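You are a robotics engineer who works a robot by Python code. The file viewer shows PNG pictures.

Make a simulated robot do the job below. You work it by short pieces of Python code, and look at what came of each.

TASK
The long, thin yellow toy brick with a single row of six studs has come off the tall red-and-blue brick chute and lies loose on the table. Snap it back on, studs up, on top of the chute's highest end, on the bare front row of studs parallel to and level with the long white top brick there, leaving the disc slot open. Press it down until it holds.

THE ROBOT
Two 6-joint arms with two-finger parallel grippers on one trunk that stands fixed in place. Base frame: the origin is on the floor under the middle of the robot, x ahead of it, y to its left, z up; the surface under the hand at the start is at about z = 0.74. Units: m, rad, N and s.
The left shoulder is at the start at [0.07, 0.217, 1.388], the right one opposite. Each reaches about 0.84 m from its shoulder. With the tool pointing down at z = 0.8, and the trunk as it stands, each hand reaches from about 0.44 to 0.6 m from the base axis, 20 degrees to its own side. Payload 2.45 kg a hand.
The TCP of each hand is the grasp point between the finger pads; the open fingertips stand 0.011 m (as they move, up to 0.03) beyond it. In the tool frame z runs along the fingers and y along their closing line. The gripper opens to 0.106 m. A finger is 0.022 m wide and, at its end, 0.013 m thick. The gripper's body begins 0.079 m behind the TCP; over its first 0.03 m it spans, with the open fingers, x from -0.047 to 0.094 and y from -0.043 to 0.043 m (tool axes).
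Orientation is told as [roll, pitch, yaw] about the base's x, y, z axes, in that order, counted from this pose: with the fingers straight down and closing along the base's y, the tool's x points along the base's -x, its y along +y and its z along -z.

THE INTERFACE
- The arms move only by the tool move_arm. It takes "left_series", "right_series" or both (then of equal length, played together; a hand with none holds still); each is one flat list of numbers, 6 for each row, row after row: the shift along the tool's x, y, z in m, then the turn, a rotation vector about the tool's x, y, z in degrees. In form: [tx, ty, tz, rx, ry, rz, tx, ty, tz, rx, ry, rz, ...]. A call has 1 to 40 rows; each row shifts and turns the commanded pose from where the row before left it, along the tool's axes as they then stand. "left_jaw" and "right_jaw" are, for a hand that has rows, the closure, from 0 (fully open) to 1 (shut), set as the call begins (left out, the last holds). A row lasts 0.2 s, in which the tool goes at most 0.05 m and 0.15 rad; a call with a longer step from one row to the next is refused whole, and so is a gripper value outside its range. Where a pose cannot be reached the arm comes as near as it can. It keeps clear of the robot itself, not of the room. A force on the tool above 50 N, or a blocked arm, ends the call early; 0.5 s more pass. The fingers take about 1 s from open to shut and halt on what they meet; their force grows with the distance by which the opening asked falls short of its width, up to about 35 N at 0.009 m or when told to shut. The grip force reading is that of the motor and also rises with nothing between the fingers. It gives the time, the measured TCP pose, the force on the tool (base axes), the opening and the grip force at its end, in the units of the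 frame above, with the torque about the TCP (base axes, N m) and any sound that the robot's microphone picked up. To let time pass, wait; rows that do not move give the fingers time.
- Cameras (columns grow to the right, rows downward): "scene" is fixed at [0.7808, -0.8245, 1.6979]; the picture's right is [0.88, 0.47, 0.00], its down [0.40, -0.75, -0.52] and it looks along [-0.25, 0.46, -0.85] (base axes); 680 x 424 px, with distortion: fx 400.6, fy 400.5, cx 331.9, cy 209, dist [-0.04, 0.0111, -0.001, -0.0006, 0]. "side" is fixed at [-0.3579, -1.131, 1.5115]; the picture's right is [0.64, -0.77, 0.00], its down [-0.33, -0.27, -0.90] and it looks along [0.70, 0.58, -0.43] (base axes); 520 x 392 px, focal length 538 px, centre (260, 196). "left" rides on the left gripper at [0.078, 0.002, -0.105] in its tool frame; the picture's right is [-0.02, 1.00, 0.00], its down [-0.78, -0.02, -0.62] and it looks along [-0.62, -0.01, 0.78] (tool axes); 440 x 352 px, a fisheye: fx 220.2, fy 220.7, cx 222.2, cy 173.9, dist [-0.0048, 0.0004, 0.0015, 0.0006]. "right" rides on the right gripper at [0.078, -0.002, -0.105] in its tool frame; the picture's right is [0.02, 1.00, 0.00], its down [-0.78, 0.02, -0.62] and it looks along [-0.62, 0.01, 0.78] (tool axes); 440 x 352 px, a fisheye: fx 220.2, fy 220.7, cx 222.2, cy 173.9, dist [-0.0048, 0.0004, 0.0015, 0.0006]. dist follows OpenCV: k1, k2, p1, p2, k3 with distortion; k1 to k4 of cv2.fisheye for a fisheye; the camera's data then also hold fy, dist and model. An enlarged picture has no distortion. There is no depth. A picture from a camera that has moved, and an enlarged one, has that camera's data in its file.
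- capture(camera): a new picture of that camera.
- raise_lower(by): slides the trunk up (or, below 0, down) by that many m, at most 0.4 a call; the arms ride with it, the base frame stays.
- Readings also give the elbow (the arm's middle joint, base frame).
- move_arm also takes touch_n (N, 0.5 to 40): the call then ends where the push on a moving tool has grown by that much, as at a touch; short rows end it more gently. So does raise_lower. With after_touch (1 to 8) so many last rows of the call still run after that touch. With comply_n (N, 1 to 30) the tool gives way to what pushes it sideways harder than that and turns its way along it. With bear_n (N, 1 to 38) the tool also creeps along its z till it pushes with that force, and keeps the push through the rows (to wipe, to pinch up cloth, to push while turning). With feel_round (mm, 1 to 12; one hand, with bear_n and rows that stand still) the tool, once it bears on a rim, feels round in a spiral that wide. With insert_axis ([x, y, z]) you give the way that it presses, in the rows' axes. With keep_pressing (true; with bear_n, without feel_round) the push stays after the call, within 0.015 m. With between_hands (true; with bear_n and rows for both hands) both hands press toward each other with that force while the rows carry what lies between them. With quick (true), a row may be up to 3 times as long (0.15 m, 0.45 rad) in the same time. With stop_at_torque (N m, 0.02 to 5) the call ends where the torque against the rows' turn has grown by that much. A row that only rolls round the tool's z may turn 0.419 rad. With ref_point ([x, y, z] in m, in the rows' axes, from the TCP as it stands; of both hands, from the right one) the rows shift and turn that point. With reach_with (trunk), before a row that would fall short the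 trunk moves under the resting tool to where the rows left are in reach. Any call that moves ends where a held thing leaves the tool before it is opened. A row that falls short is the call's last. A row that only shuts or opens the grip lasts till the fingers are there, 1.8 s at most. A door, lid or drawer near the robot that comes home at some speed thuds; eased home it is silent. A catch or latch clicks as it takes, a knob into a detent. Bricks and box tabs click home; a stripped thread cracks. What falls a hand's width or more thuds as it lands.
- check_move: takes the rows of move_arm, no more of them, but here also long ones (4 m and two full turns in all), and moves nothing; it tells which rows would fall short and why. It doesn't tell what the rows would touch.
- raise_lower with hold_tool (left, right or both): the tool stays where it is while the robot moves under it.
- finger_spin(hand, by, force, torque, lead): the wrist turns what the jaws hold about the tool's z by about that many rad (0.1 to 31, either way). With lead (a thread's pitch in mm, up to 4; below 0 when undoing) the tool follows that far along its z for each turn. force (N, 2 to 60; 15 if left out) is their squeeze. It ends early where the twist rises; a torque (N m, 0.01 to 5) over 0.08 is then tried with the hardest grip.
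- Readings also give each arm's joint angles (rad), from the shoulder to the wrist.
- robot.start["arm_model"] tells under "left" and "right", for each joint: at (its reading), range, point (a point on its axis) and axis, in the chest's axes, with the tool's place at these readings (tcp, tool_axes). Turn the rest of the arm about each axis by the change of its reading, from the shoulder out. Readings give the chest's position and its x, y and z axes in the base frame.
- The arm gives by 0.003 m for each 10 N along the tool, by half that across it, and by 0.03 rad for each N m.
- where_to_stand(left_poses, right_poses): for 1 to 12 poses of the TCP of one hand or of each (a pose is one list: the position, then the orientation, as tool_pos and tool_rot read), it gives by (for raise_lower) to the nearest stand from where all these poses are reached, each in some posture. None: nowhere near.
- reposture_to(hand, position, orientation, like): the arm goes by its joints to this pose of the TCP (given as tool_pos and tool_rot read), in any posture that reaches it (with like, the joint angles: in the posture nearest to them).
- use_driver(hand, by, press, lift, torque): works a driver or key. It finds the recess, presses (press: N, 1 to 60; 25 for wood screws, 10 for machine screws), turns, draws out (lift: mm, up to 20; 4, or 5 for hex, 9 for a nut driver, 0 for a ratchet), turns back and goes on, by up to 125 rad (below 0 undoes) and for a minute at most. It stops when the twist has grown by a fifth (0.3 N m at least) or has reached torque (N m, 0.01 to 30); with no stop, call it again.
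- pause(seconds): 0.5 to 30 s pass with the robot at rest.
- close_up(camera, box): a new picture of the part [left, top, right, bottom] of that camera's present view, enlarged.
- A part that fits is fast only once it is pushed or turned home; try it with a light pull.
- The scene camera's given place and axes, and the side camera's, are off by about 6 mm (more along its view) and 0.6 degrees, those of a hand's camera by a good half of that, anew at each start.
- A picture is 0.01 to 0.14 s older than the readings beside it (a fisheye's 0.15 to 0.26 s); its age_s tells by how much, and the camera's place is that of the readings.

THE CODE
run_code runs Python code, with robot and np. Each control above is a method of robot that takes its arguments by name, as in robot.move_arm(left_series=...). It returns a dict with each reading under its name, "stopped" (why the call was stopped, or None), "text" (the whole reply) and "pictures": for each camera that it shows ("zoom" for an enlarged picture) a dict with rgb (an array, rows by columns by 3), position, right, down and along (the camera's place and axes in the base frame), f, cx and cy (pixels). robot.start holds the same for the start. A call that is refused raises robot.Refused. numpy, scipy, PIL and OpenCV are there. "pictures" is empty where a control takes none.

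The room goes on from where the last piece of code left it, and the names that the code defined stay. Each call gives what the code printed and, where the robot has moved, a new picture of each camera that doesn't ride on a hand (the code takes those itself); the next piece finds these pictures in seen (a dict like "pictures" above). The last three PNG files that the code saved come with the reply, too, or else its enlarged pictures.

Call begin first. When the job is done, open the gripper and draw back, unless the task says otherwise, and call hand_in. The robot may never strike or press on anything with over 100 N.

Request:
begin()

```text
The code runs in /workdir/runs/start0.
time_s: 0.0
left_tool_pos: [0.5308, 0.2162, 0.9406]
left_tool_rot: [0.002, 0.002, -0.001]
left_contact_force: [-0.3, 0.0, 0.3]
left_ft_torque: [0.01, 0.0, 0.01]
left_grip_width: 0.1057
left_grip_force: 0.1
left_joint angles: [0.379, 0.0, 0.0, 1.396, 0.002, -1.775, 0.0]
left_elbow: [0.2083, 0.2184, 1.1237]
right_tool_pos: [0.378, -0.4739, 0.9956]
right_tool_rot: [0.0, 0.003, 0.0]
right_contact_force: [0.7, -0.7, -0.4]
right_ft_torque: [0.03, 0.0, 0.03]
right_grip_width: 0.1063
right_grip_force: 0.0
right_joint angles: [-0.49, 1.534, 0.0, 1.792, 1.417, -1.101, 0.25]
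right_elbow: [0.0915, -0.5114, 1.3658]
trunk travel left (down, up): [-0.861, 0.079]
chest position: [0.0044, -0.0018, 1.3872]
chest axes: [[1.0, 0.0, -0.0025], [0.0, 1.0, 0.0013], [0.0025, -0.0013, 1.0]]
at 0 s; pictures: scene, side
```

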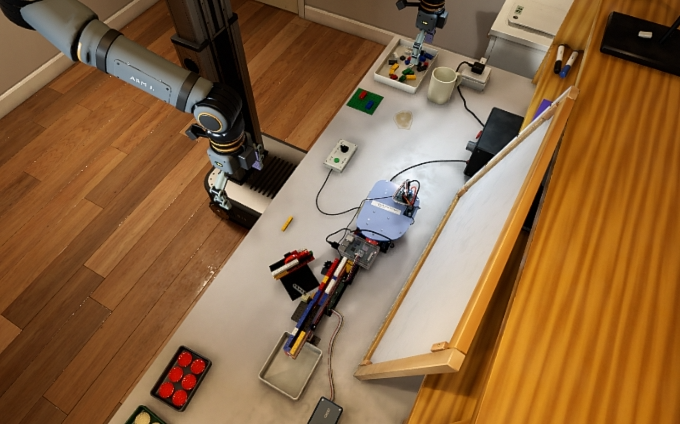

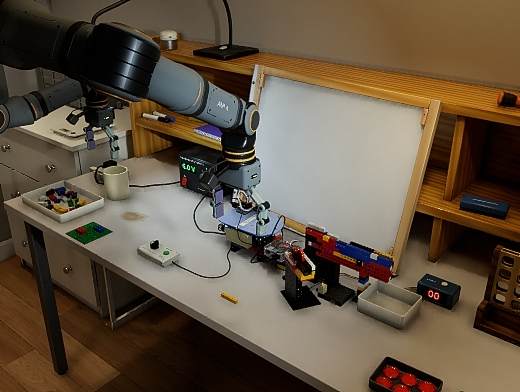

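```python
from PIL import Image
import cv2
def save(p,name,scale=1):
    im=Image.fromarray(p['rgb'])
    if scale!=1: im=im.resize((int(im.width*scale),int(im.height*scale)),Image.LANCZOS)
    im.save(name)
a=robot.close_up(camera='scene',box=[250,200,370,320]); 
print(a['text']); print({k:v for k,v in a['pictures']['zoom'].items() if k!='rgb'}, a['pictures']['zoom']['rgb'].shape)
save(a['pictures']['zoom'],'a.png')
b=robot.close_up(camera='side',box=[260,210,400,320]); save(b['pictures']['zoom'],'b.png')
c=robot.capture(camera='right'); save(c['pictures']['right'],'c.png',2)
print(robot.start['arm_model'])
```

```text
3.51 times; it has an f, cx and cy of its own
{'position': array([ 0.7808, -0.8245,  1.6979]), 'right': array([0.8805, 0.4741, 0.    ]), 'down': array([ 0.4044, -0.7511, -0.5219]), 'along': array([-0.2474,  0.4595, -0.853 ]), 'f': 1405.9, 'cx': 417.1, 'cy': 31.7, 'age_s': 0.1} (423, 680, 3)
{'left': {'at': [0.37891, 0.00087, 0.0, 1.39696, 0.00105, -1.7743, 0.0], 'range': [[-1.15192, 2.96706], [-0.40143, 2.56563], [0.0, 0.0], [0.03491, 2.51327], [-2.86234, 2.86234], [-2.00713, 0.95993], [-3.00197, 3.00197]], 'point': [[0.0665, 0.1494, 0.0004], [0.0665, 0.2184, 0.0003], [0.0997, 0.2184, -0.0825], [0.2047, 0.2183, -0.2649], [0.3118, 0.2184, -0.2726], [0.5263, 0.2185, -0.2274], [0.5265, 0.2184, -0.2824]], 'axis': [[0.0, -1.0, 0.0013], [0.9281, 0.0005, 0.3722], [0.0, 0.0, 0.0], [0.0003, -1.0, 0.0005], [-0.9785, -0.0004, -0.206], [0.0001, -1.0, 0.0015], [-0.0041, 0.0015, 1.0]], 'slides': [False, False, False, False, False, False, False], 'tcp': [0.5272, 0.2181, -0.4444], 'tool_axes': [[-1.0, -0.0001, -0.0041], [-0.0001, 1.0, -0.0015], [0.0041, -0.0015, -1.0]]}, 'right': {'at': [-0.48974, 1.53362, 0.0, 1.79298, 1.41756, -1.10165, 0.24958], 'range': [[-1.15192,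 2.96706], [-0.40143, 2.56563], [0.0, 0.0], [0.03491, 2.51327], [-2.86234, 2.86234], [-2.00713, 0.95993], [-3.00197, 3.00197]], 'point': [[0.0665, -0.1459, 0.0008], [0.0665, -0.2149, 0.0009], [0.0649, -0.3042, -0.0019], [0.0874, -0.5124, -0.0224], [0.182, -0.5185, -0.0727], [0.3718, -0.4704, -0.1713], [0.372, -0.4705, -0.2263]], 'axis': [[0.0, -1.0, 0.0013], [-0.8837, 0.0006, 0.4681], [0.0, 0.0, 0.0], [0.4678, -0.036, 0.8831], [0.8658, 0.2196, -0.4497], [0.2471, -0.969, 0.0024], [0.0033, -0.0017, -1.0]], 'slides': [False, False, False, False, False, False, False], 'tcp': [0.3725, -0.4707, -0.3883], 'tool_axes': [[-1.0, -0.0001, -0.0033], [-0.0001, 1.0, -0.0017], [0.0033, -0.0017, -1.0]]}}
at 0 s; pictures: a.png, b.png, c.png
```

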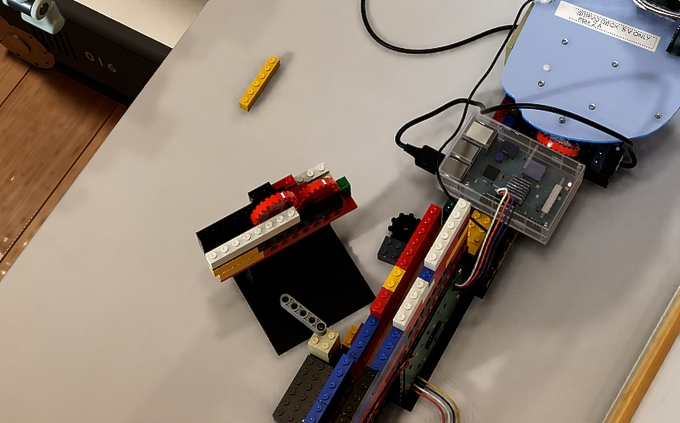

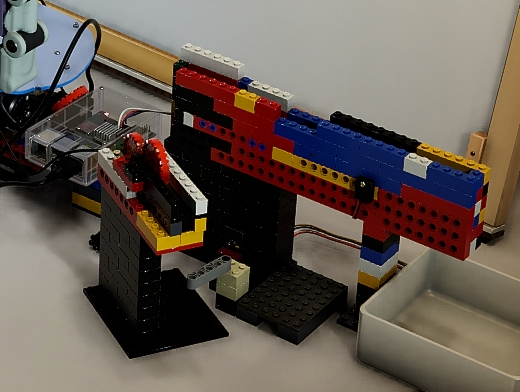

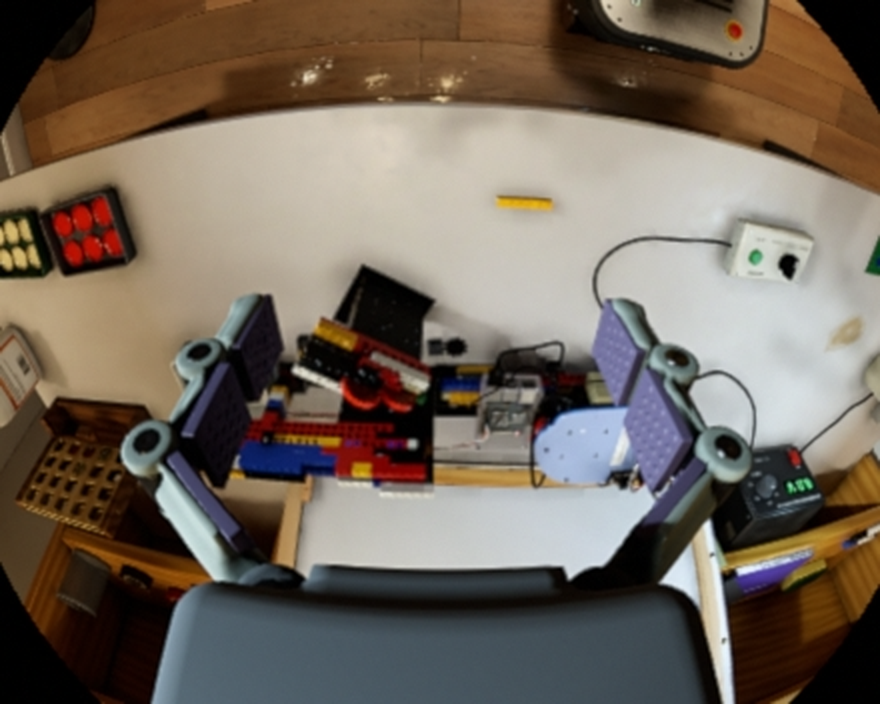

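```python
a=robot.close_up(camera='scene',box=[305,245,365,305]); save(a['pictures']['zoom'],'a.png',1.5); A=a['pictures']['zoom']
b=robot.close_up(camera='side',box=[295,212,365,265]); save(b['pictures']['zoom'],'b.png',2); B=b['pictures']['zoom']
c=robot.close_up(camera='right',box=[140,190,250,270]); save(c['pictures']['zoom'],'c.png',2); C=c['pictures']['zoom']
for p in (A,B,C): print({k:v for k,v in p.items() if k!='rgb'}, p['rgb'].shape)
```

```text
{'position': array([ 0.7808, -0.8245,  1.6979]), 'right': array([0.8805, 0.4741, 0.    ]), 'down': array([ 0.4044, -0.7511, -0.5219]), 'along': array([-0.2474,  0.4595, -0.853 ]), 'f': 2813.7, 'cx': 317.8, 'cy': -253.4, 'age_s': 0.1} (423, 680, 3)
{'position': array([-0.3579, -1.131 ,  1.5115]), 'right': array([ 0.6372, -0.7707,  0.    ]), 'down': array([-0.3284, -0.2715, -0.9047]), 'along': array([ 0.6972,  0.5765, -0.4261]), 'f': 3982.9, 'cx': -257.7, 'cy': -118.3, 'age_s': 0.094} (392, 520, 3)
{'position': array([ 0.3007, -0.4764,  1.0996]), 'right': array([-2.070e-02,  9.998e-01,  4.000e-04]), 'down': array([0.7846, 0.016 , 0.6198]), 'along': array([ 0.6197,  0.0132, -0.7848]), 'f': 790.3, 'cx': 332.7, 'cy': -3.5, 'age_s': 0.188} (440, 440, 3)
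at 0 s; pictures: a.png, b.png, c.png
```

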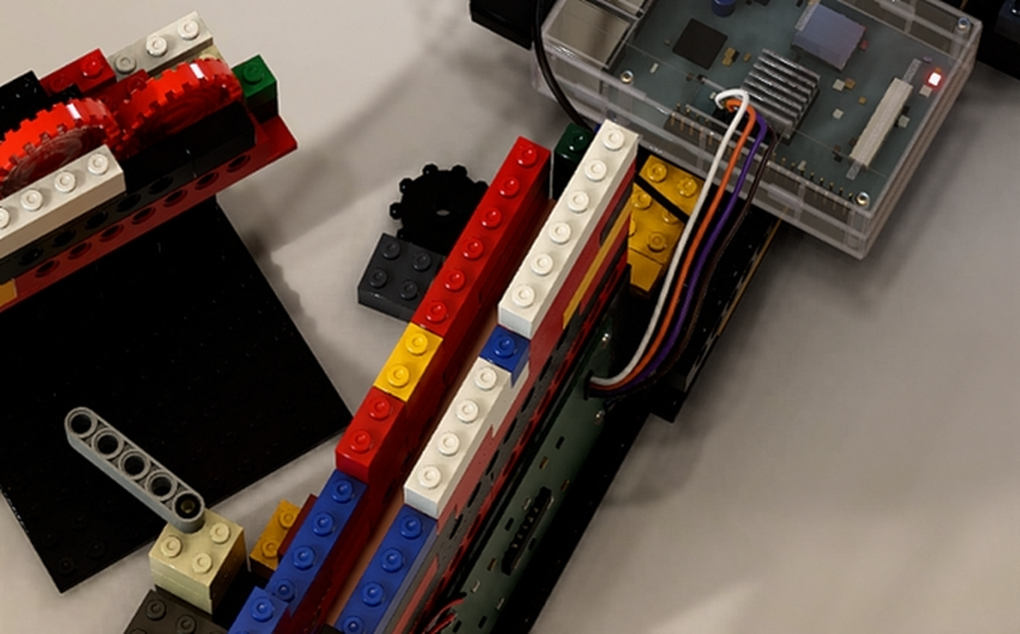

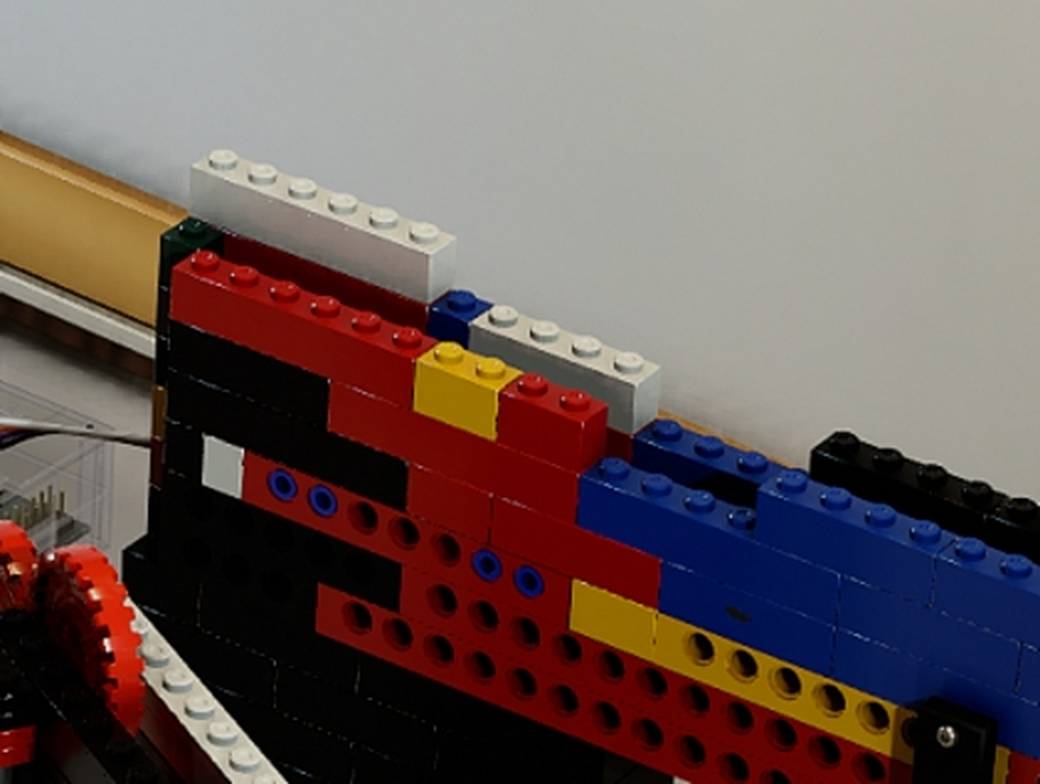

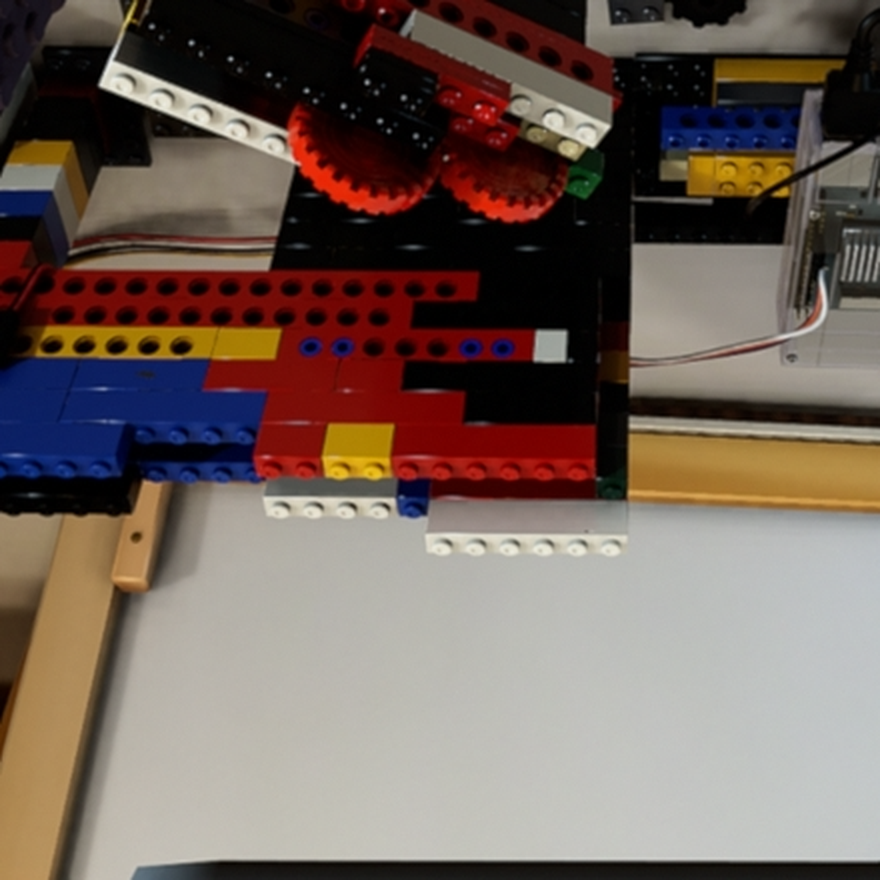

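```python
def ray(p,u,v,s=1):
    u=(u+0.5)/s-0.5; v=(v+0.5)/s-0.5
    d=np.array(p['along'])+np.array(p['right'])*(u-p['cx'])/p['f']+np.array(p['down'])*(v-p['cy'])/p['f']
    return np.array(p['position']),d/np.linalg.norm(d)
def tri(rays):
    M=np.zeros((3,3));b=np.zeros(3)
    for o,d in rays:
        P=np.eye(3)-np.outer(d,d);M+=P;b+=P@o
    x=np.linalg.solve(M,b)
    return x,[round(float(np.linalg.norm((np.eye(3)-np.outer(d,d))@(x-o))),4) for o,d in rays]
def onz(r,z):
    o,d=r; return o+d*(z-o[2])/d[2]
def proj(p,X,s=1):
    d=np.array(X)-p['position']; z=d@p['along']
    return np.array([(p['cx']+p['f']*(d@p['right'])/z+0.5)*s-0.5,(p['cy']+p['f']*(d@p['down'])/z+0.5)*s-0.5])
np.set_printoptions(precision=4,suppress=True,linewidth=150)
rA=[(527,155),(509,185),(491,216),(473,247),(455,279),(436,312)]
wA=[(613,139),(596,169),(578,200),(560,231),(542,263),(524,296)]
rB=[(205,259),(244,274),(284,290),(325,305),(366,321),(407,336)]
wB=[(222,158),(262,172),(302,187),(343,202),(384,216),(425,232)]
rC=[(580,472),(545,471),(510,471),(475,470),(441,470),(406,470)]
wC=[(611,547),(577,547),(543,547),(509,547),(476,547),(442,547)]
for a,b,c in list(zip(rA,rB,rC))+list(zip(wA,wB,wC)):
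    print(*tri([ray(A,*a,1.5),ray(B,*b,2),ray(C,*c,2)]))
a=robot.close_up(camera='scene',box=[270,205,306,241]); save(a['pictures']['zoom'],'a.png',1.5); A2=a['pictures']['zoom']
b=robot.close_up(camera='side',box=[205,280,255,318]); save(b['pictures']['zoom'],'b.png',2); B2=b['pictures']['zoom']
c=robot.close_up(camera='right',box=[235,75,290,130]); save(c['pictures']['zoom'],'c.png',2); C2=c['pictures']['zoom']
```

```text
[ 0.6133 -0.4896  0.8774] [0.0046, 0.0056, 0.0039]
[ 0.6131 -0.4975  0.8774] [0.0045, 0.0057, 0.0039]
[ 0.6131 -0.5056  0.8774] [0.0045, 0.0058, 0.004]
[ 0.6131 -0.5136  0.8774] [0.0044, 0.0057, 0.0039]
[ 0.6132 -0.5216  0.8773] [0.0045, 0.0058, 0.0039]
[ 0.6132 -0.5298  0.8774] [0.0047, 0.0059, 0.004]
[ 0.6291 -0.4818  0.887 ] [0.0046, 0.0058, 0.0037]
[ 0.6291 -0.4897  0.887 ] [0.0045, 0.0057, 0.0037]
[ 0.6291 -0.4977  0.8871] [0.0045, 0.0057, 0.0038]
[ 0.6291 -0.5057  0.8871] [0.0044, 0.0056, 0.0038]
[ 0.6293 -0.5136  0.8871] [0.0045, 0.0055, 0.0038]
[ 0.6294 -0.5216  0.887 ] [0.0046, 0.0056, 0.0039]
at 0 s; pictures: a.png, b.png, c.png
```

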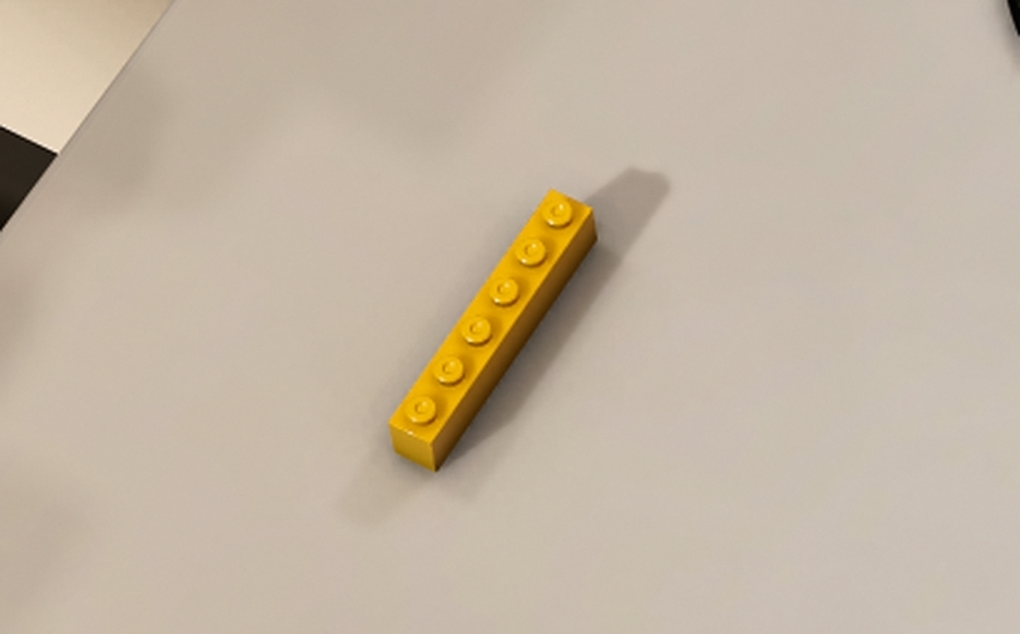

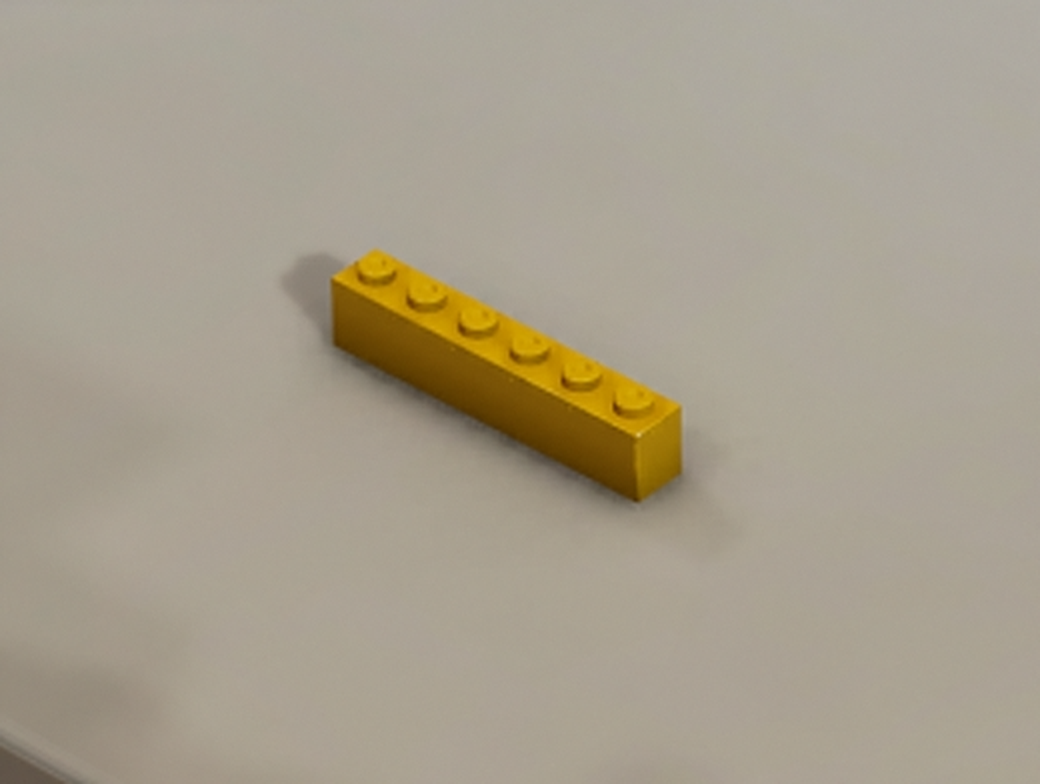

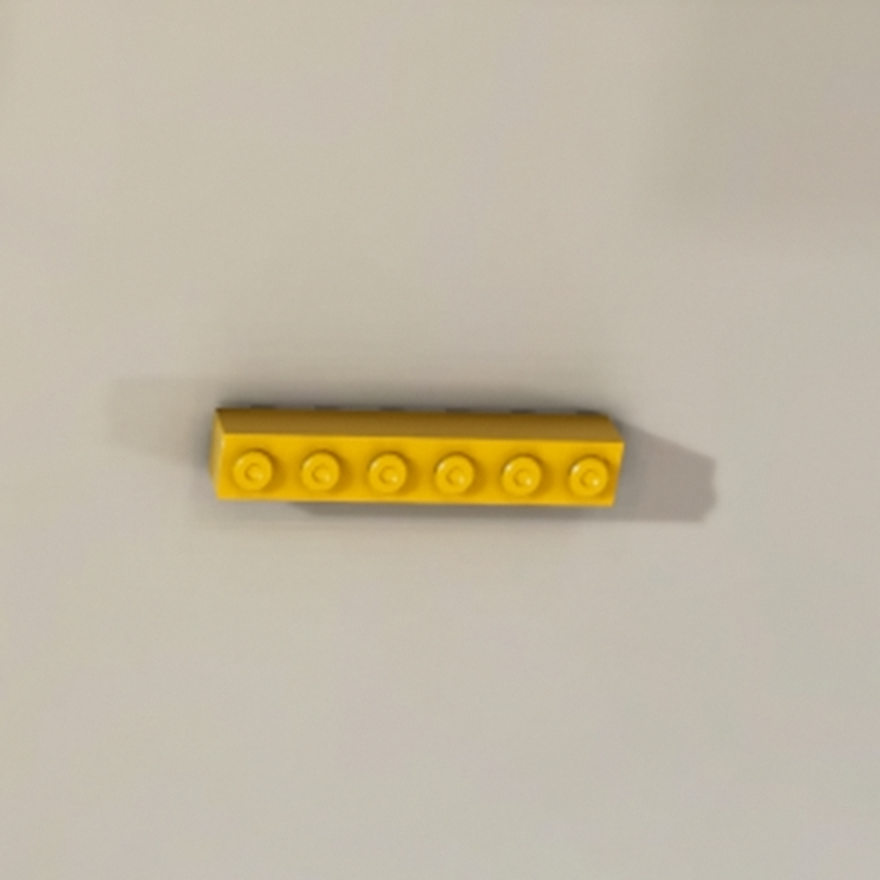

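```python
yA=[(557,210),(531,250),(504,289),(477,329),(450,369),(422,408)]
yB=[(376,265),(427,292),(478,318),(530,345),(581,372),(633,399)]
yC=[(590,477),(523,476),(455,475),(388,474),(321,472),(253,471)]
Y=[]
for a,b,c in zip(yA,yB,yC):
    x,e=tri([ray(A2,*a,1.5),ray(B2,*b,2),ray(C2,*c,2)]); Y.append(x); print(x,e)
Y=np.array(Y); print(Y.mean(0), np.degrees(np.arctan2(*(Y[0]-Y[-1])[[1,0]])))
for yaw in (0,np.pi/2,-np.pi/2,np.pi):
    print(yaw, robot.where_to_stand(right_poses=[[*Y.mean(0)[:2],0.75,0,0,yaw],[0.613,-0.51,0.88,0,0,yaw],[0.613,-0.51,0.93,0,0,yaw]]))
a=robot.close_up(camera='side',box=[240,130,460,330]); save(a['pictures']['zoom'],'a.png',2)
b=robot.close_up(camera='side',box=[180,130,300,240]); save(b['pictures']['zoom'],'b.png',2)
```

```text
[ 0.4176 -0.3841  0.7486] [0.0047, 0.0077, 0.0062]
[ 0.4177 -0.3921  0.7484] [0.0047, 0.0076, 0.0062]
[ 0.4177 -0.4002  0.7485] [0.0047, 0.0077, 0.0062]
[ 0.4178 -0.4082  0.7484] [0.0047, 0.0076, 0.0062]
[ 0.4178 -0.4161  0.7483] [0.0047, 0.0076, 0.0061]
[ 0.4177 -0.4242  0.7485] [0.0046, 0.0076, 0.0062]
[ 0.4177 -0.4041  0.7484] 90.19523555495338
0 {'stopped': None, 'text': 'by: None', 'by': None, 'pictures': {}}
1.5707963267948966 {'stopped': None, 'text': 'by: None', 'by': None, 'pictures': {}}
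-1.5707963267948966 {'stopped': None, 'text': 'by: None', 'by': None, 'pictures': {}}
3.141592653589793 {'stopped': None, 'text': 'by: None', 'by': None, 'pictures': {}}
at 0 s; pictures: scene, side, a.png, b.png
```

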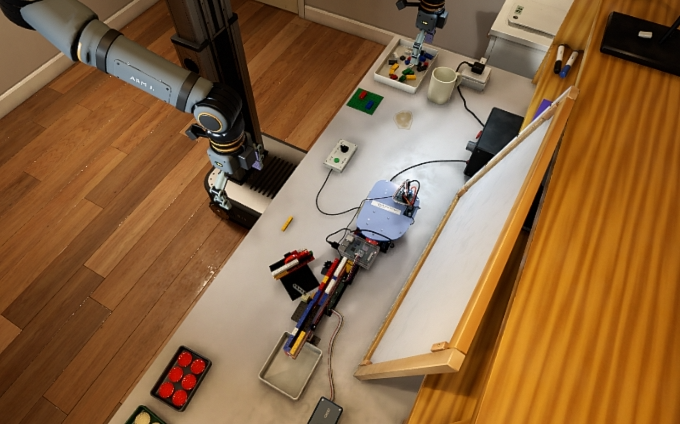

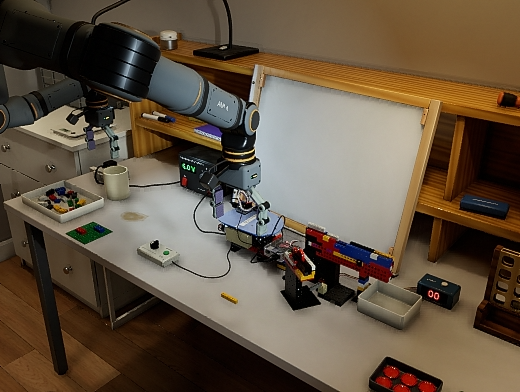

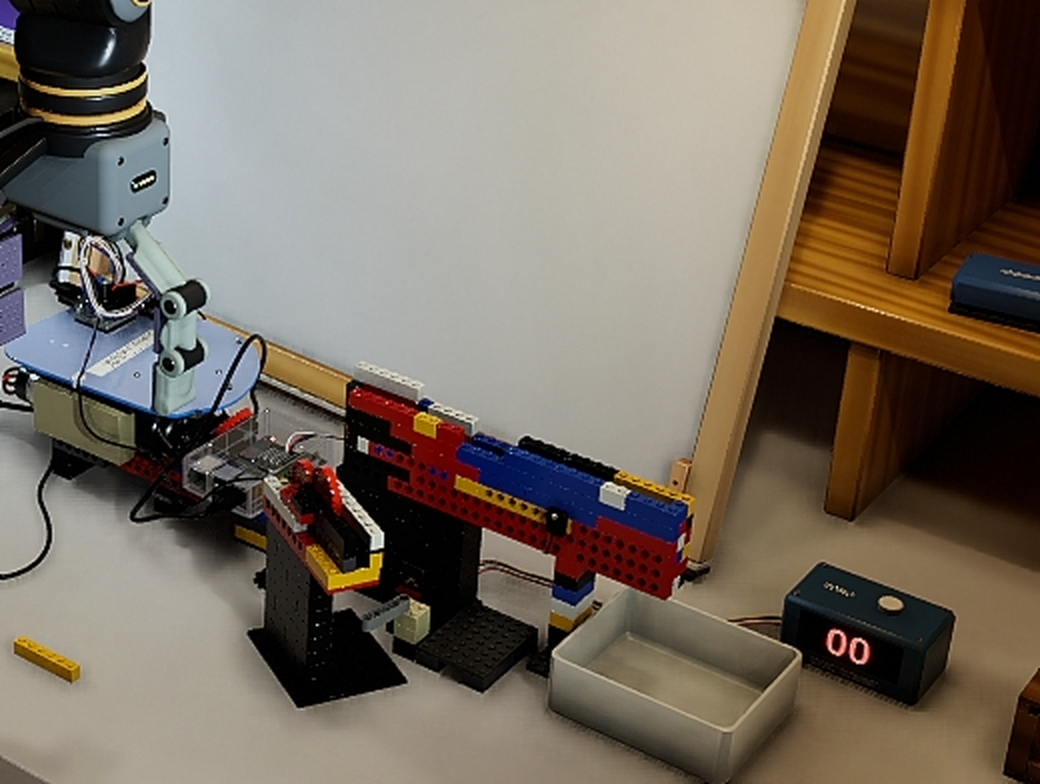

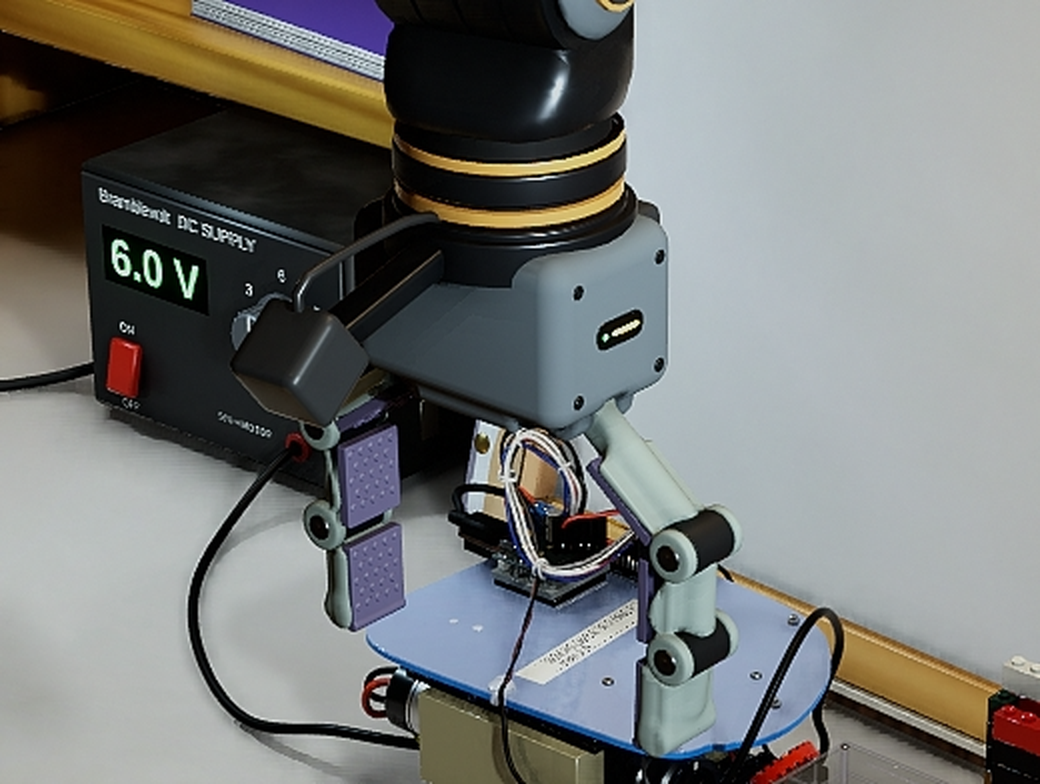

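```python
for P in ([0.4177,-0.404,0.77],[0.4177,-0.404,0.85],[0.613,-0.51,0.895],[0.613,-0.51,0.93],[0.613,-0.51,0.97],[0.56,-0.51,0.97]):
    print(P, robot.where_to_stand(right_poses=[[*P,0,0,0]])['text'])
print(robot.where_to_stand(right_poses=[[0.4177,-0.404,0.77,0,0,0],[0.613,-0.51,0.895,0,0,0],[0.613,-0.51,0.93,0,0,0]])['text'])
print(robot.check_move(right_series=[-0.235,-0.036,0.05,0,0,0, 0,0,0.05,0,0,0])['text'])
print(robot.check_move(right_series=[-0.04,0.07,0.1,0,0,0, 0,0,0.125,0,0,0])['text'])
print(robot.start.keys())
```

```text
[0.4177, -0.404, 0.77] by: -0.1
[0.4177, -0.404, 0.85] by: -0.1
[0.613, -0.51, 0.895] by: None
[0.613, -0.51, 0.93] by: None
[0.613, -0.51, 0.97] by: None
[0.56, -0.51, 0.97] by: -0.2
by: None
right hand would fall short: row 1, 2 (row 1: the arm is stretched; short by 0.031 m and 0.0 rad; the last pose is in reach with the trunk moved by -0.2 m; with reach_with the robot looks for a place from which the rows are in reach)
every row is in reach
dict_keys(['stopped', 'text', 'time_s', 'left_tool_pos', 'left_tool_rot', 'left_contact_force', 'left_ft_torque', 'left_grip_width', 'left_grip_force', 'left_joint angles', 'left_elbow', 'right_tool_pos', 'right_tool_rot', 'right_contact_force', 'right_ft_torque', 'right_grip_width', 'right_grip_force', 'right_joint angles', 'right_elbow', 'trunk travel left (down, up)', 'chest position', 'chest axes', 'pictures', 'arm_model'])
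at 0 s; pictures: scene, side
```

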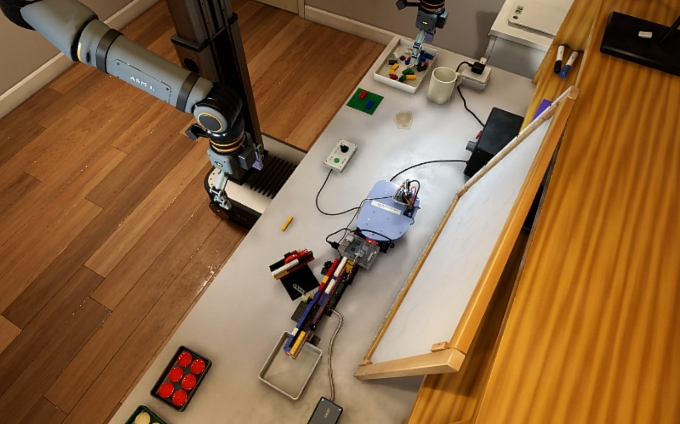

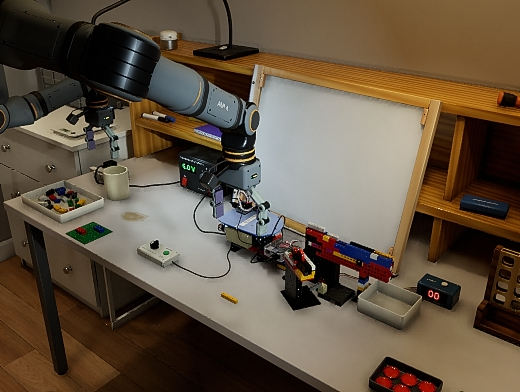

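```python
from scipy.spatial.transform import Rotation as Rot
from scipy.optimize import least_squares
R0=np.diag([-1.,1,-1])
def Rtool(rpy): return Rot.from_euler('xyz',rpy).as_matrix()@R0
AM=robot.start['arm_model']
def fk(q,hand='right',chest=None,joints=False):
    m=AM[hand]; R=np.eye(3); t=np.zeros(3); pts=[]
    for i in range(7):
        ax=np.array(m['axis'][i]); p=np.array(m['point'][i])
        pts.append(R@p+t)
        if np.linalg.norm(ax)<0.5: continue
        Ri=Rot.from_rotvec(ax/np.linalg.norm(ax)*(q[i]-m['at'][i])).as_matrix()
        t=R@(p-Ri@p)+t; R=R@Ri
    P=R@np.array(m['tcp'])+t; Rt=R@np.array(m['tool_axes']).T
    if joints: return P+chest,Rt,np.array(pts)+chest
    return P+chest,Rt
def ik(P,R,chest,q0,hand='right'):
    idx=[0,1,3,4,5,6]; rg=np.array(AM[hand]['range'])[idx]
    def f(x):
        q=np.zeros(7); q[idx]=x; p,r=fk(q,hand,chest)
        return np.r_[p-P,0.3*Rot.from_matrix(r@R.T).as_rotvec()]
    s=least_squares(f,np.clip(np.array(q0)[idx],rg[:,0]+1e-3,rg[:,1]-1e-3),bounds=(rg[:,0],rg[:,1]))
    q=np.zeros(7); q[idx]=s.x; return q,np.linalg.norm(s.fun)
ch=np.array(robot.start['chest position']); q0=robot.start['right_joint angles']
print(fk(q0,'right',ch))
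for pitch in (0,-5,-10,-15,-20):
  for dz in (-0.1,-0.15,-0.2,-0.25,-0.3):
    q,e=ik(np.array([0.613,-0.51,0.895]),Rtool([0,np.radians(pitch),0]),ch+[0,0,dz],q0)
    print(pitch,dz,q,round(e,4), fk(q,'right',ch+[0,0,dz],True)[2][3], robot.where_to_stand(right_poses=[[0.613,-0.51,0.895,0,np.radians(pitch),0]])['text'] if dz==-0.1 else '')
print(Rtool([0,np.radians(-10),0]))
```

```text
(array([ 0.377 , -0.4731,  0.9989]), array([[-1.    ,  0.0008,  0.0038],
       [ 0.0007,  1.    , -0.0028],
       [-0.0038, -0.0028, -1.    ]]))
0 -0.1 [ 1.1391  0.477   0.      0.1903  0.1965 -1.3511 -0.4772] 0.0149 [ 0.3237 -0.3534  1.2051] by: None
0 -0.15 [-1.1519  2.5514  0.      1.0406  2.8463 -0.8199 -0.3636] 0.0537 [ 0.3086 -0.3823  1.3125] 
0 -0.2 [-1.1519  2.5656  0.      0.9209  2.8623 -0.9649 -0.3872] 0.0338 [ 0.3108 -0.3788  1.2635] 
0 -0.25 [-1.1035  2.5656  0.      0.8538  2.8623 -1.0896 -0.4042] 0.0254 [ 0.3068 -0.3788  1.225 ] 
0 -0.3 [-1.0438  2.5656  0.      0.7983  2.8623 -1.2054 -0.4185] 0.0225 [ 0.3013 -0.3788  1.1889] 
-5 -0.1 [ 1.1288  0.4903  0.      0.1905  0.2496 -1.2924 -0.5014] 0.0021 [ 0.3212 -0.3569  1.2033] by: None
-5 -0.15 [ 1.0054  0.5214  0.      0.5453  0.3077 -1.5355 -0.4401] 0.0 [ 0.305  -0.365   1.1255] 
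-5 -0.2 [-1.1461  2.5656  0.      0.9489  2.8623 -0.8847 -0.3784] 0.0244 [ 0.3103 -0.3788  1.2649] 
-5 -0.25 [-1.0801  2.5656  0.      0.9     2.8623 -1.0069 -0.392 ] 0.015 [ 0.3047 -0.3788  1.2305] 
-5 -0.3 [-1.0166  2.5656  0.      0.8464  2.8623 -1.1249 -0.406 ] 0.0094 [ 0.2984 -0.3788  1.1951] 
-10 -0.1 [ 0.8742  0.5279  0.      0.5904  0.4035 -1.3819 -0.4401] 0.0 [ 0.2875 -0.3668  1.1465] by: -0.2
-10 -0.15 [ 0.8578  0.5606  0.      0.7614  0.4256 -1.5338 -0.3951] 0.0 [ 0.2813 -0.3751  1.0963] 
-10 -0.2 [-1.1033  2.5338  0.      1.0249  2.8623 -0.777  -0.3913] 0.0187 [ 0.3021 -0.3867  1.2726] 
-10 -0.25 [-1.0323  2.5321  0.      0.979   2.8623 -0.9007 -0.4044] 0.0086 [ 0.2953 -0.387   1.2387] 
-10 -0.3 [-0.9713  2.5405  0.      0.9194  2.8623 -1.026  -0.4107] 0.0017 [ 0.2899 -0.385   1.203 ] 
-15 -0.1 [ 0.7395  0.5635  0.      0.7744  0.5074 -1.3569 -0.4013] 0.0 [ 0.2628 -0.3758  1.1228] by: -0.3
-15 -0.15 [ 0.7439  0.6003  0.      0.9095  0.5266 -1.4904 -0.3552] 0.0 [ 0.2594 -0.385   1.078 ] 
-15 -0.2 [-1.0603  2.4947  0.      1.102   2.8623 -0.6655 -0.4134] 0.0141 [ 0.2923 -0.3961  1.2792] 
-15 -0.25 [-0.9863  2.493   0.      1.0563  2.8623 -0.7921 -0.4247] 0.003 [ 0.2847 -0.3965  1.2451] 
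-15 -0.3 [-0.8954  2.4951  0.      1.0378  2.8262 -0.8978 -0.403 ] 0.0 [ 0.2745 -0.3959  1.2143] 
-20 -0.1 [ 0.6317  0.5984  0.      0.9036  0.5972 -1.2983 -0.3702] 0.0 [ 0.2405 -0.3845  1.1077] by: -0.3
-20 -0.15 [ 0.643   0.641   0.      1.0249  0.6178 -1.4224 -0.319 ] 0.0 [ 0.2381 -0.3949  1.0655] 
-20 -0.2 [-1.02    2.4521  0.      1.1769  2.8623 -0.5524 -0.4418] 0.0107 [ 0.2818 -0.406   1.2839] 
-20 -0.25 [-0.9348  2.4472  0.      1.143   2.8465 -0.6751 -0.44  ] 0.0 [ 0.2721 -0.4071  1.2509] 
-20 -0.3 [-0.8211  2.4424  0.      1.152   2.7719 -0.7701 -0.3864] 0.0 [ 0.2574 -0.4082  1.2224] 
[[-0.9848  0.      0.1736]
 [ 0.      1.      0.    ]
 [-0.1736  0.     -0.9848]]
at 0 s; pictures: scene, side
```

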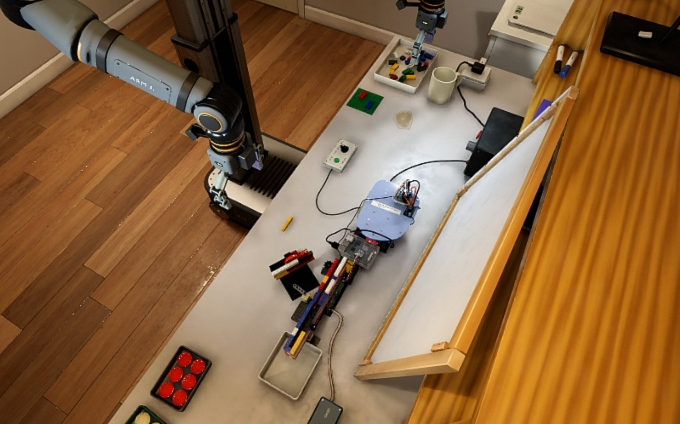

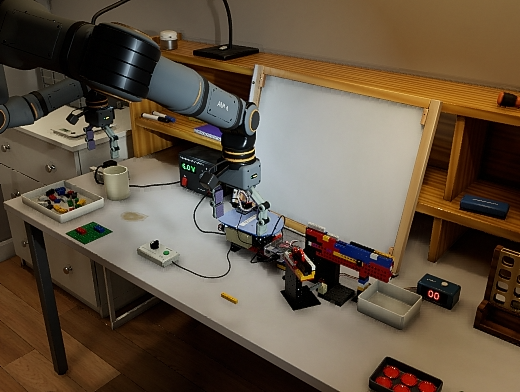

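```python
qd=[0.9,0.5,0,0.6,0.4,-1.4,-0.4]
for pitch in (0,-5,-8,-10,-15):
  for dz in (-0.1,-0.15,-0.2,-0.25,-0.3):
    out=[]
    for P in ([0.613,-0.51,0.895],[0.613,-0.51,0.93],[0.4177,-0.404,0.765]):
        q,e=ik(np.array(P),Rtool([0,np.radians(pitch),0]),ch+[0,0,dz],qd)
        out.append(f"{np.round(q[[0,1,3,4,5,6]],2)} {e:.3f} ez{fk(q,'right',ch+[0,0,dz],True)[2][3][2]:.2f}")
    print(pitch,dz,' | '.join(out))
```

```text
0 -0.1 [ 1.14  0.48  0.19  0.2  -1.35 -0.48] 0.015 ez1.21 | [ 1.2   0.48  0.19  0.17 -1.42 -0.48] 0.008 ez1.22 | [-0.01  0.55  1.47  0.55 -1.49 -0.05] 0.000 ez1.03
0 -0.15 [ 1.23  0.49  0.19  0.16 -1.45 -0.48] 0.005 ez1.18 | [ 1.29  0.49  0.19  0.13 -1.51 -0.48] 0.000 ez1.19 | [-0.03  0.65  1.62  0.65 -1.59  0.03] 0.000 ez1.00
0 -0.2 [ 1.23  0.5   0.34  0.16 -1.61 -0.47] 0.000 ez1.13 | [ 1.23  0.51  0.45  0.17 -1.72 -0.46] 0.000 ez1.13 | [-0.03  0.76  1.74  0.77 -1.67  0.12] 0.000 ez0.97
0 -0.25 [ 1.24  0.51  0.47  0.16 -1.75 -0.46] 0.000 ez1.08 | [ 1.3   0.51  0.48  0.14 -1.81 -0.47] 0.000 ez1.10 | [-0.01  0.89  1.84  0.9  -1.73  0.21] 0.000 ez0.95
0 -0.3 [ 1.33  0.51  0.47  0.12 -1.83 -0.47] 0.000 ez1.06 | [ 1.43  0.51  0.41  0.07 -1.86 -0.48] 0.000 ez1.08 | [ 0.02  1.02  1.9   1.05 -1.77  0.29] 0.000 ez0.93
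-5 -0.1 [ 1.13  0.49  0.19  0.25 -1.29 -0.5 ] 0.002 ez1.20 | [ 1.02  0.51  0.48  0.3  -1.48 -0.45] 0.000 ez1.18 | [-0.08  0.59  1.54  0.59 -1.38 -0.02] 0.000 ez1.04
-5 -0.15 [ 1.01  0.52  0.55  0.31 -1.54 -0.44] 0.000 ez1.13 | [ 1.01  0.54  0.65  0.32 -1.64 -0.42] 0.000 ez1.13 | [-0.11  0.7   1.69  0.69 -1.47  0.08] 0.000 ez1.01
-5 -0.2 [ 1.02  0.54  0.67  0.32 -1.68 -0.42] 0.000 ez1.08 | [ 1.06  0.55  0.72  0.31 -1.75 -0.41] 0.000 ez1.09 | [-0.12  0.84  1.81  0.82 -1.53  0.18] 0.000 ez0.99
-5 -0.25 [ 1.08  0.55  0.73  0.3  -1.78 -0.41] 0.000 ez1.05 | [ 1.14  0.56  0.74  0.27 -1.85 -0.42] 0.000 ez1.06 | [-0.12  1.01  1.9   0.98 -1.55  0.28] 0.000 ez0.98
-5 -0.3 [ 1.17  0.55  0.73  0.26 -1.87 -0.42] 0.000 ez1.02 | [ 1.26  0.55  0.7   0.22 -1.92 -0.44] 0.000 ez1.04 | [-0.12  1.22  1.97  1.17 -1.52  0.37] 0.000 ez0.98
-8 -0.1 [ 0.95  0.51  0.48  0.35 -1.37 -0.46] 0.000 ez1.16 | [ 0.91  0.54  0.64  0.38 -1.5  -0.42] 0.000 ez1.16 | [-0.13  0.61  1.57  0.61 -1.31  0.  ] 0.000 ez1.04
-8 -0.15 [ 0.91  0.54  0.69  0.38 -1.54 -0.41] 0.000 ez1.11 | [ 0.93  0.56  0.77  0.39 -1.63 -0.39] 0.000 ez1.11 | [-0.16  0.74  1.72  0.71 -1.39  0.1 ] 0.000 ez1.02
-8 -0.2 [ 0.94  0.57  0.79  0.39 -1.67 -0.39] 0.000 ez1.06 | [ 0.98  0.58  0.83  0.38 -1.75 -0.38] 0.000 ez1.07 | [-0.18  0.89  1.84  0.85 -1.43  0.21] 0.000 ez1.00
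-8 -0.25 [ 1.01  0.58  0.84  0.37 -1.78 -0.38] 0.000 ez1.03 | [ 1.07  0.58  0.84  0.35 -1.84 -0.39] 0.000 ez1.05 | [-0.2   1.1   1.94  1.02 -1.42  0.33] 0.000 ez1.00
-8 -0.3 [ 1.1   0.58  0.84  0.33 -1.87 -0.39] 0.000 ez1.00 | [ 1.18  0.57  0.82  0.29 -1.92 -0.41] 0.000 ez1.02 | [-0.28  1.48  2.01  1.3  -1.23  0.46] 0.000 ez1.05
-10 -0.1 [ 0.87  0.53  0.59  0.4  -1.38 -0.44] 0.000 ez1.15 | [ 0.86  0.55  0.72  0.42 -1.49 -0.41] 0.000 ez1.14 | [-0.16  0.63  1.59  0.62 -1.26  0.01] 0.000 ez1.05
-10 -0.15 [ 0.86  0.56  0.76  0.43 -1.53 -0.4 ] 0.000 ez1.10 | [ 0.88  0.58  0.83  0.43 -1.62 -0.38] 0.000 ez1.10 | [-0.19  0.76  1.74  0.72 -1.33  0.12] 0.000 ez1.02
-10 -0.2 [ 0.89  0.58  0.85  0.43 -1.66 -0.37] 0.000 ez1.06 | [ 0.94  0.59  0.89  0.42 -1.73 -0.36] 0.000 ez1.07 | [-0.22  0.93  1.86  0.86 -1.36  0.24] 0.000 ez1.01
-10 -0.25 [ 0.96  0.6   0.9   0.42 -1.77 -0.36] 0.000 ez1.02 | [ 1.03  0.6   0.91  0.4  -1.83 -0.37] 0.000 ez1.04 | [-0.25  1.18  1.96  1.05 -1.32  0.37] 0.000 ez1.02
-10 -0.3 [ 1.06  0.6   0.9   0.38 -1.86 -0.37] 0.000 ez0.99 | [ 1.14  0.59  0.88  0.34 -1.91 -0.39] 0.000 ez1.01 | [-0.34  1.57  2.02  1.33 -1.12  0.5 ] 0.005 ez1.08
-15 -0.1 [ 0.74  0.56  0.77  0.51 -1.36 -0.4 ] 0.000 ez1.12 | [ 0.74  0.59  0.88  0.52 -1.45 -0.37] 0.000 ez1.13 | [-0.23  0.66  1.64  0.64 -1.14  0.05] 0.000 ez1.05
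-15 -0.15 [ 0.74  0.6   0.91  0.53 -1.49 -0.36] 0.000 ez1.08 | [ 0.77  0.62  0.97  0.53 -1.57 -0.33] 0.000 ez1.09 | [-0.27  0.82  1.79  0.74 -1.19  0.17] 0.000 ez1.03
-15 -0.2 [ 0.79  0.63  0.99  0.53 -1.61 -0.33] 0.000 ez1.04 | [ 0.83  0.64  1.02  0.53 -1.69 -0.32] 0.000 ez1.05 | [-0.32  1.04  1.91  0.89 -1.18  0.32] 0.000 ez1.03
-15 -0.25 [ 0.86  0.64  1.03  0.53 -1.72 -0.32] 0.000 ez1.01 | [ 0.92  0.65  1.04  0.51 -1.79 -0.32] 0.000 ez1.02 | [-0.52  1.57  2.01  1.18 -0.89  0.58] 0.000 ez1.12
-15 -0.3 [ 0.96  0.65  1.04  0.5  -1.82 -0.32] 0.000 ez0.98 | [ 1.04  0.64  1.02  0.46 -1.88 -0.33] 0.000 ez0.99 | [-0.36  1.57  2.04  1.26 -1.05  0.55] 0.017 ez1.08
at 0 s; pictures: none, as the robot has not moved
```

```python
ql=robot.start['left_joint angles']
for dz in (-0.1,-0.15,-0.2):
    for P,pitch in (([0.53,0.216,0.94],0),([0.53,0.216,0.94],-15),([0.48,0.216,0.94],-15),([0.48,0.216,0.96],-25)):
        q,e=ik(np.array(P),Rtool([0,np.radians(pitch),0]),ch+[0,0,dz],ql,'left')
        print(dz,P,pitch,q,round(e,4),fk(q,'left',ch+[0,0,dz],True)[2][3])
a=robot.close_up(camera='scene',box=[340,0,520,130]); save(a['pictures']['zoom'],'a.png',1.5)
c=robot.capture(camera='left'); save(c['pictures']['left'],'c.png',2)
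```

```text
-0.1 [0.53, 0.216, 0.94] 0 [ 0.4513 -0.0014  0.      1.5749 -0.0029 -2.0071 -0.0007] 0.0114 [0.2279 0.2158 1.033 ]
-0.1 [0.53, 0.216, 0.94] -15 [ 0.2784 -0.0017  0.      1.8279 -0.003  -1.8471 -0.0011] 0.0 [0.1818 0.2157 1.0098]
-0.1 [0.48, 0.216, 0.94] -15 [ 0.1271 -0.0023  0.      2.0261 -0.0037 -1.894  -0.0018] 0.0 [0.1387 0.2155 0.9962]
-0.1 [0.48, 0.216, 0.96] -25 [ 0.0299 -0.003   0.      2.1669 -0.004  -1.763  -0.0025] 0.0 [0.1101 0.2153 0.991 ]
-0.15 [0.53, 0.216, 0.94] 0 [ 0.49   -0.002   0.      1.6035 -0.0039 -2.0071 -0.001 ] 0.0457 [0.2376 0.2157 0.9893]
-0.15 [0.53, 0.216, 0.94] -15 [ 0.3615 -0.0021  0.      1.8865 -0.0037 -1.9888 -0.0016] 0.0 [0.2045 0.2156 0.9699]
-0.15 [0.48, 0.216, 0.94] -15 [ 0.1985 -0.0035  0.      2.0897 -0.0055 -2.0071 -0.003 ] 0.0092 [0.1593 0.2152 0.9518]
-0.15 [0.48, 0.216, 0.96] -25 [ 0.1372 -0.0039  0.      2.2272 -0.0053 -1.9306 -0.0036] 0.0 [0.1416 0.215  0.9469]
-0.2 [0.53, 0.216, 0.94] 0 [ 0.5433 -0.0032  0.      1.6157 -0.0059 -2.0071 -0.0016] 0.0788 [0.2506 0.2153 0.9485]
-0.2 [0.53, 0.216, 0.94] -15 [ 0.4085 -0.0037  0.      1.9217 -0.0061 -2.0071 -0.0027] 0.0281 [0.2169 0.2151 0.9265]
-0.2 [0.48, 0.216, 0.94] -15 [ 0.2235 -0.0459  0.      2.1451 -0.0656 -2.0071 -0.0351] 0.0425 [0.1663 0.2026 0.9044]
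-0.2 [0.48, 0.216, 0.96] -25 [ 0.2144 -0.0116  0.      2.2697 -0.0153 -2.0071 -0.0101] 0.0178 [0.1638 0.2128 0.9033]
at 0 s; pictures: a.png, c.png
```

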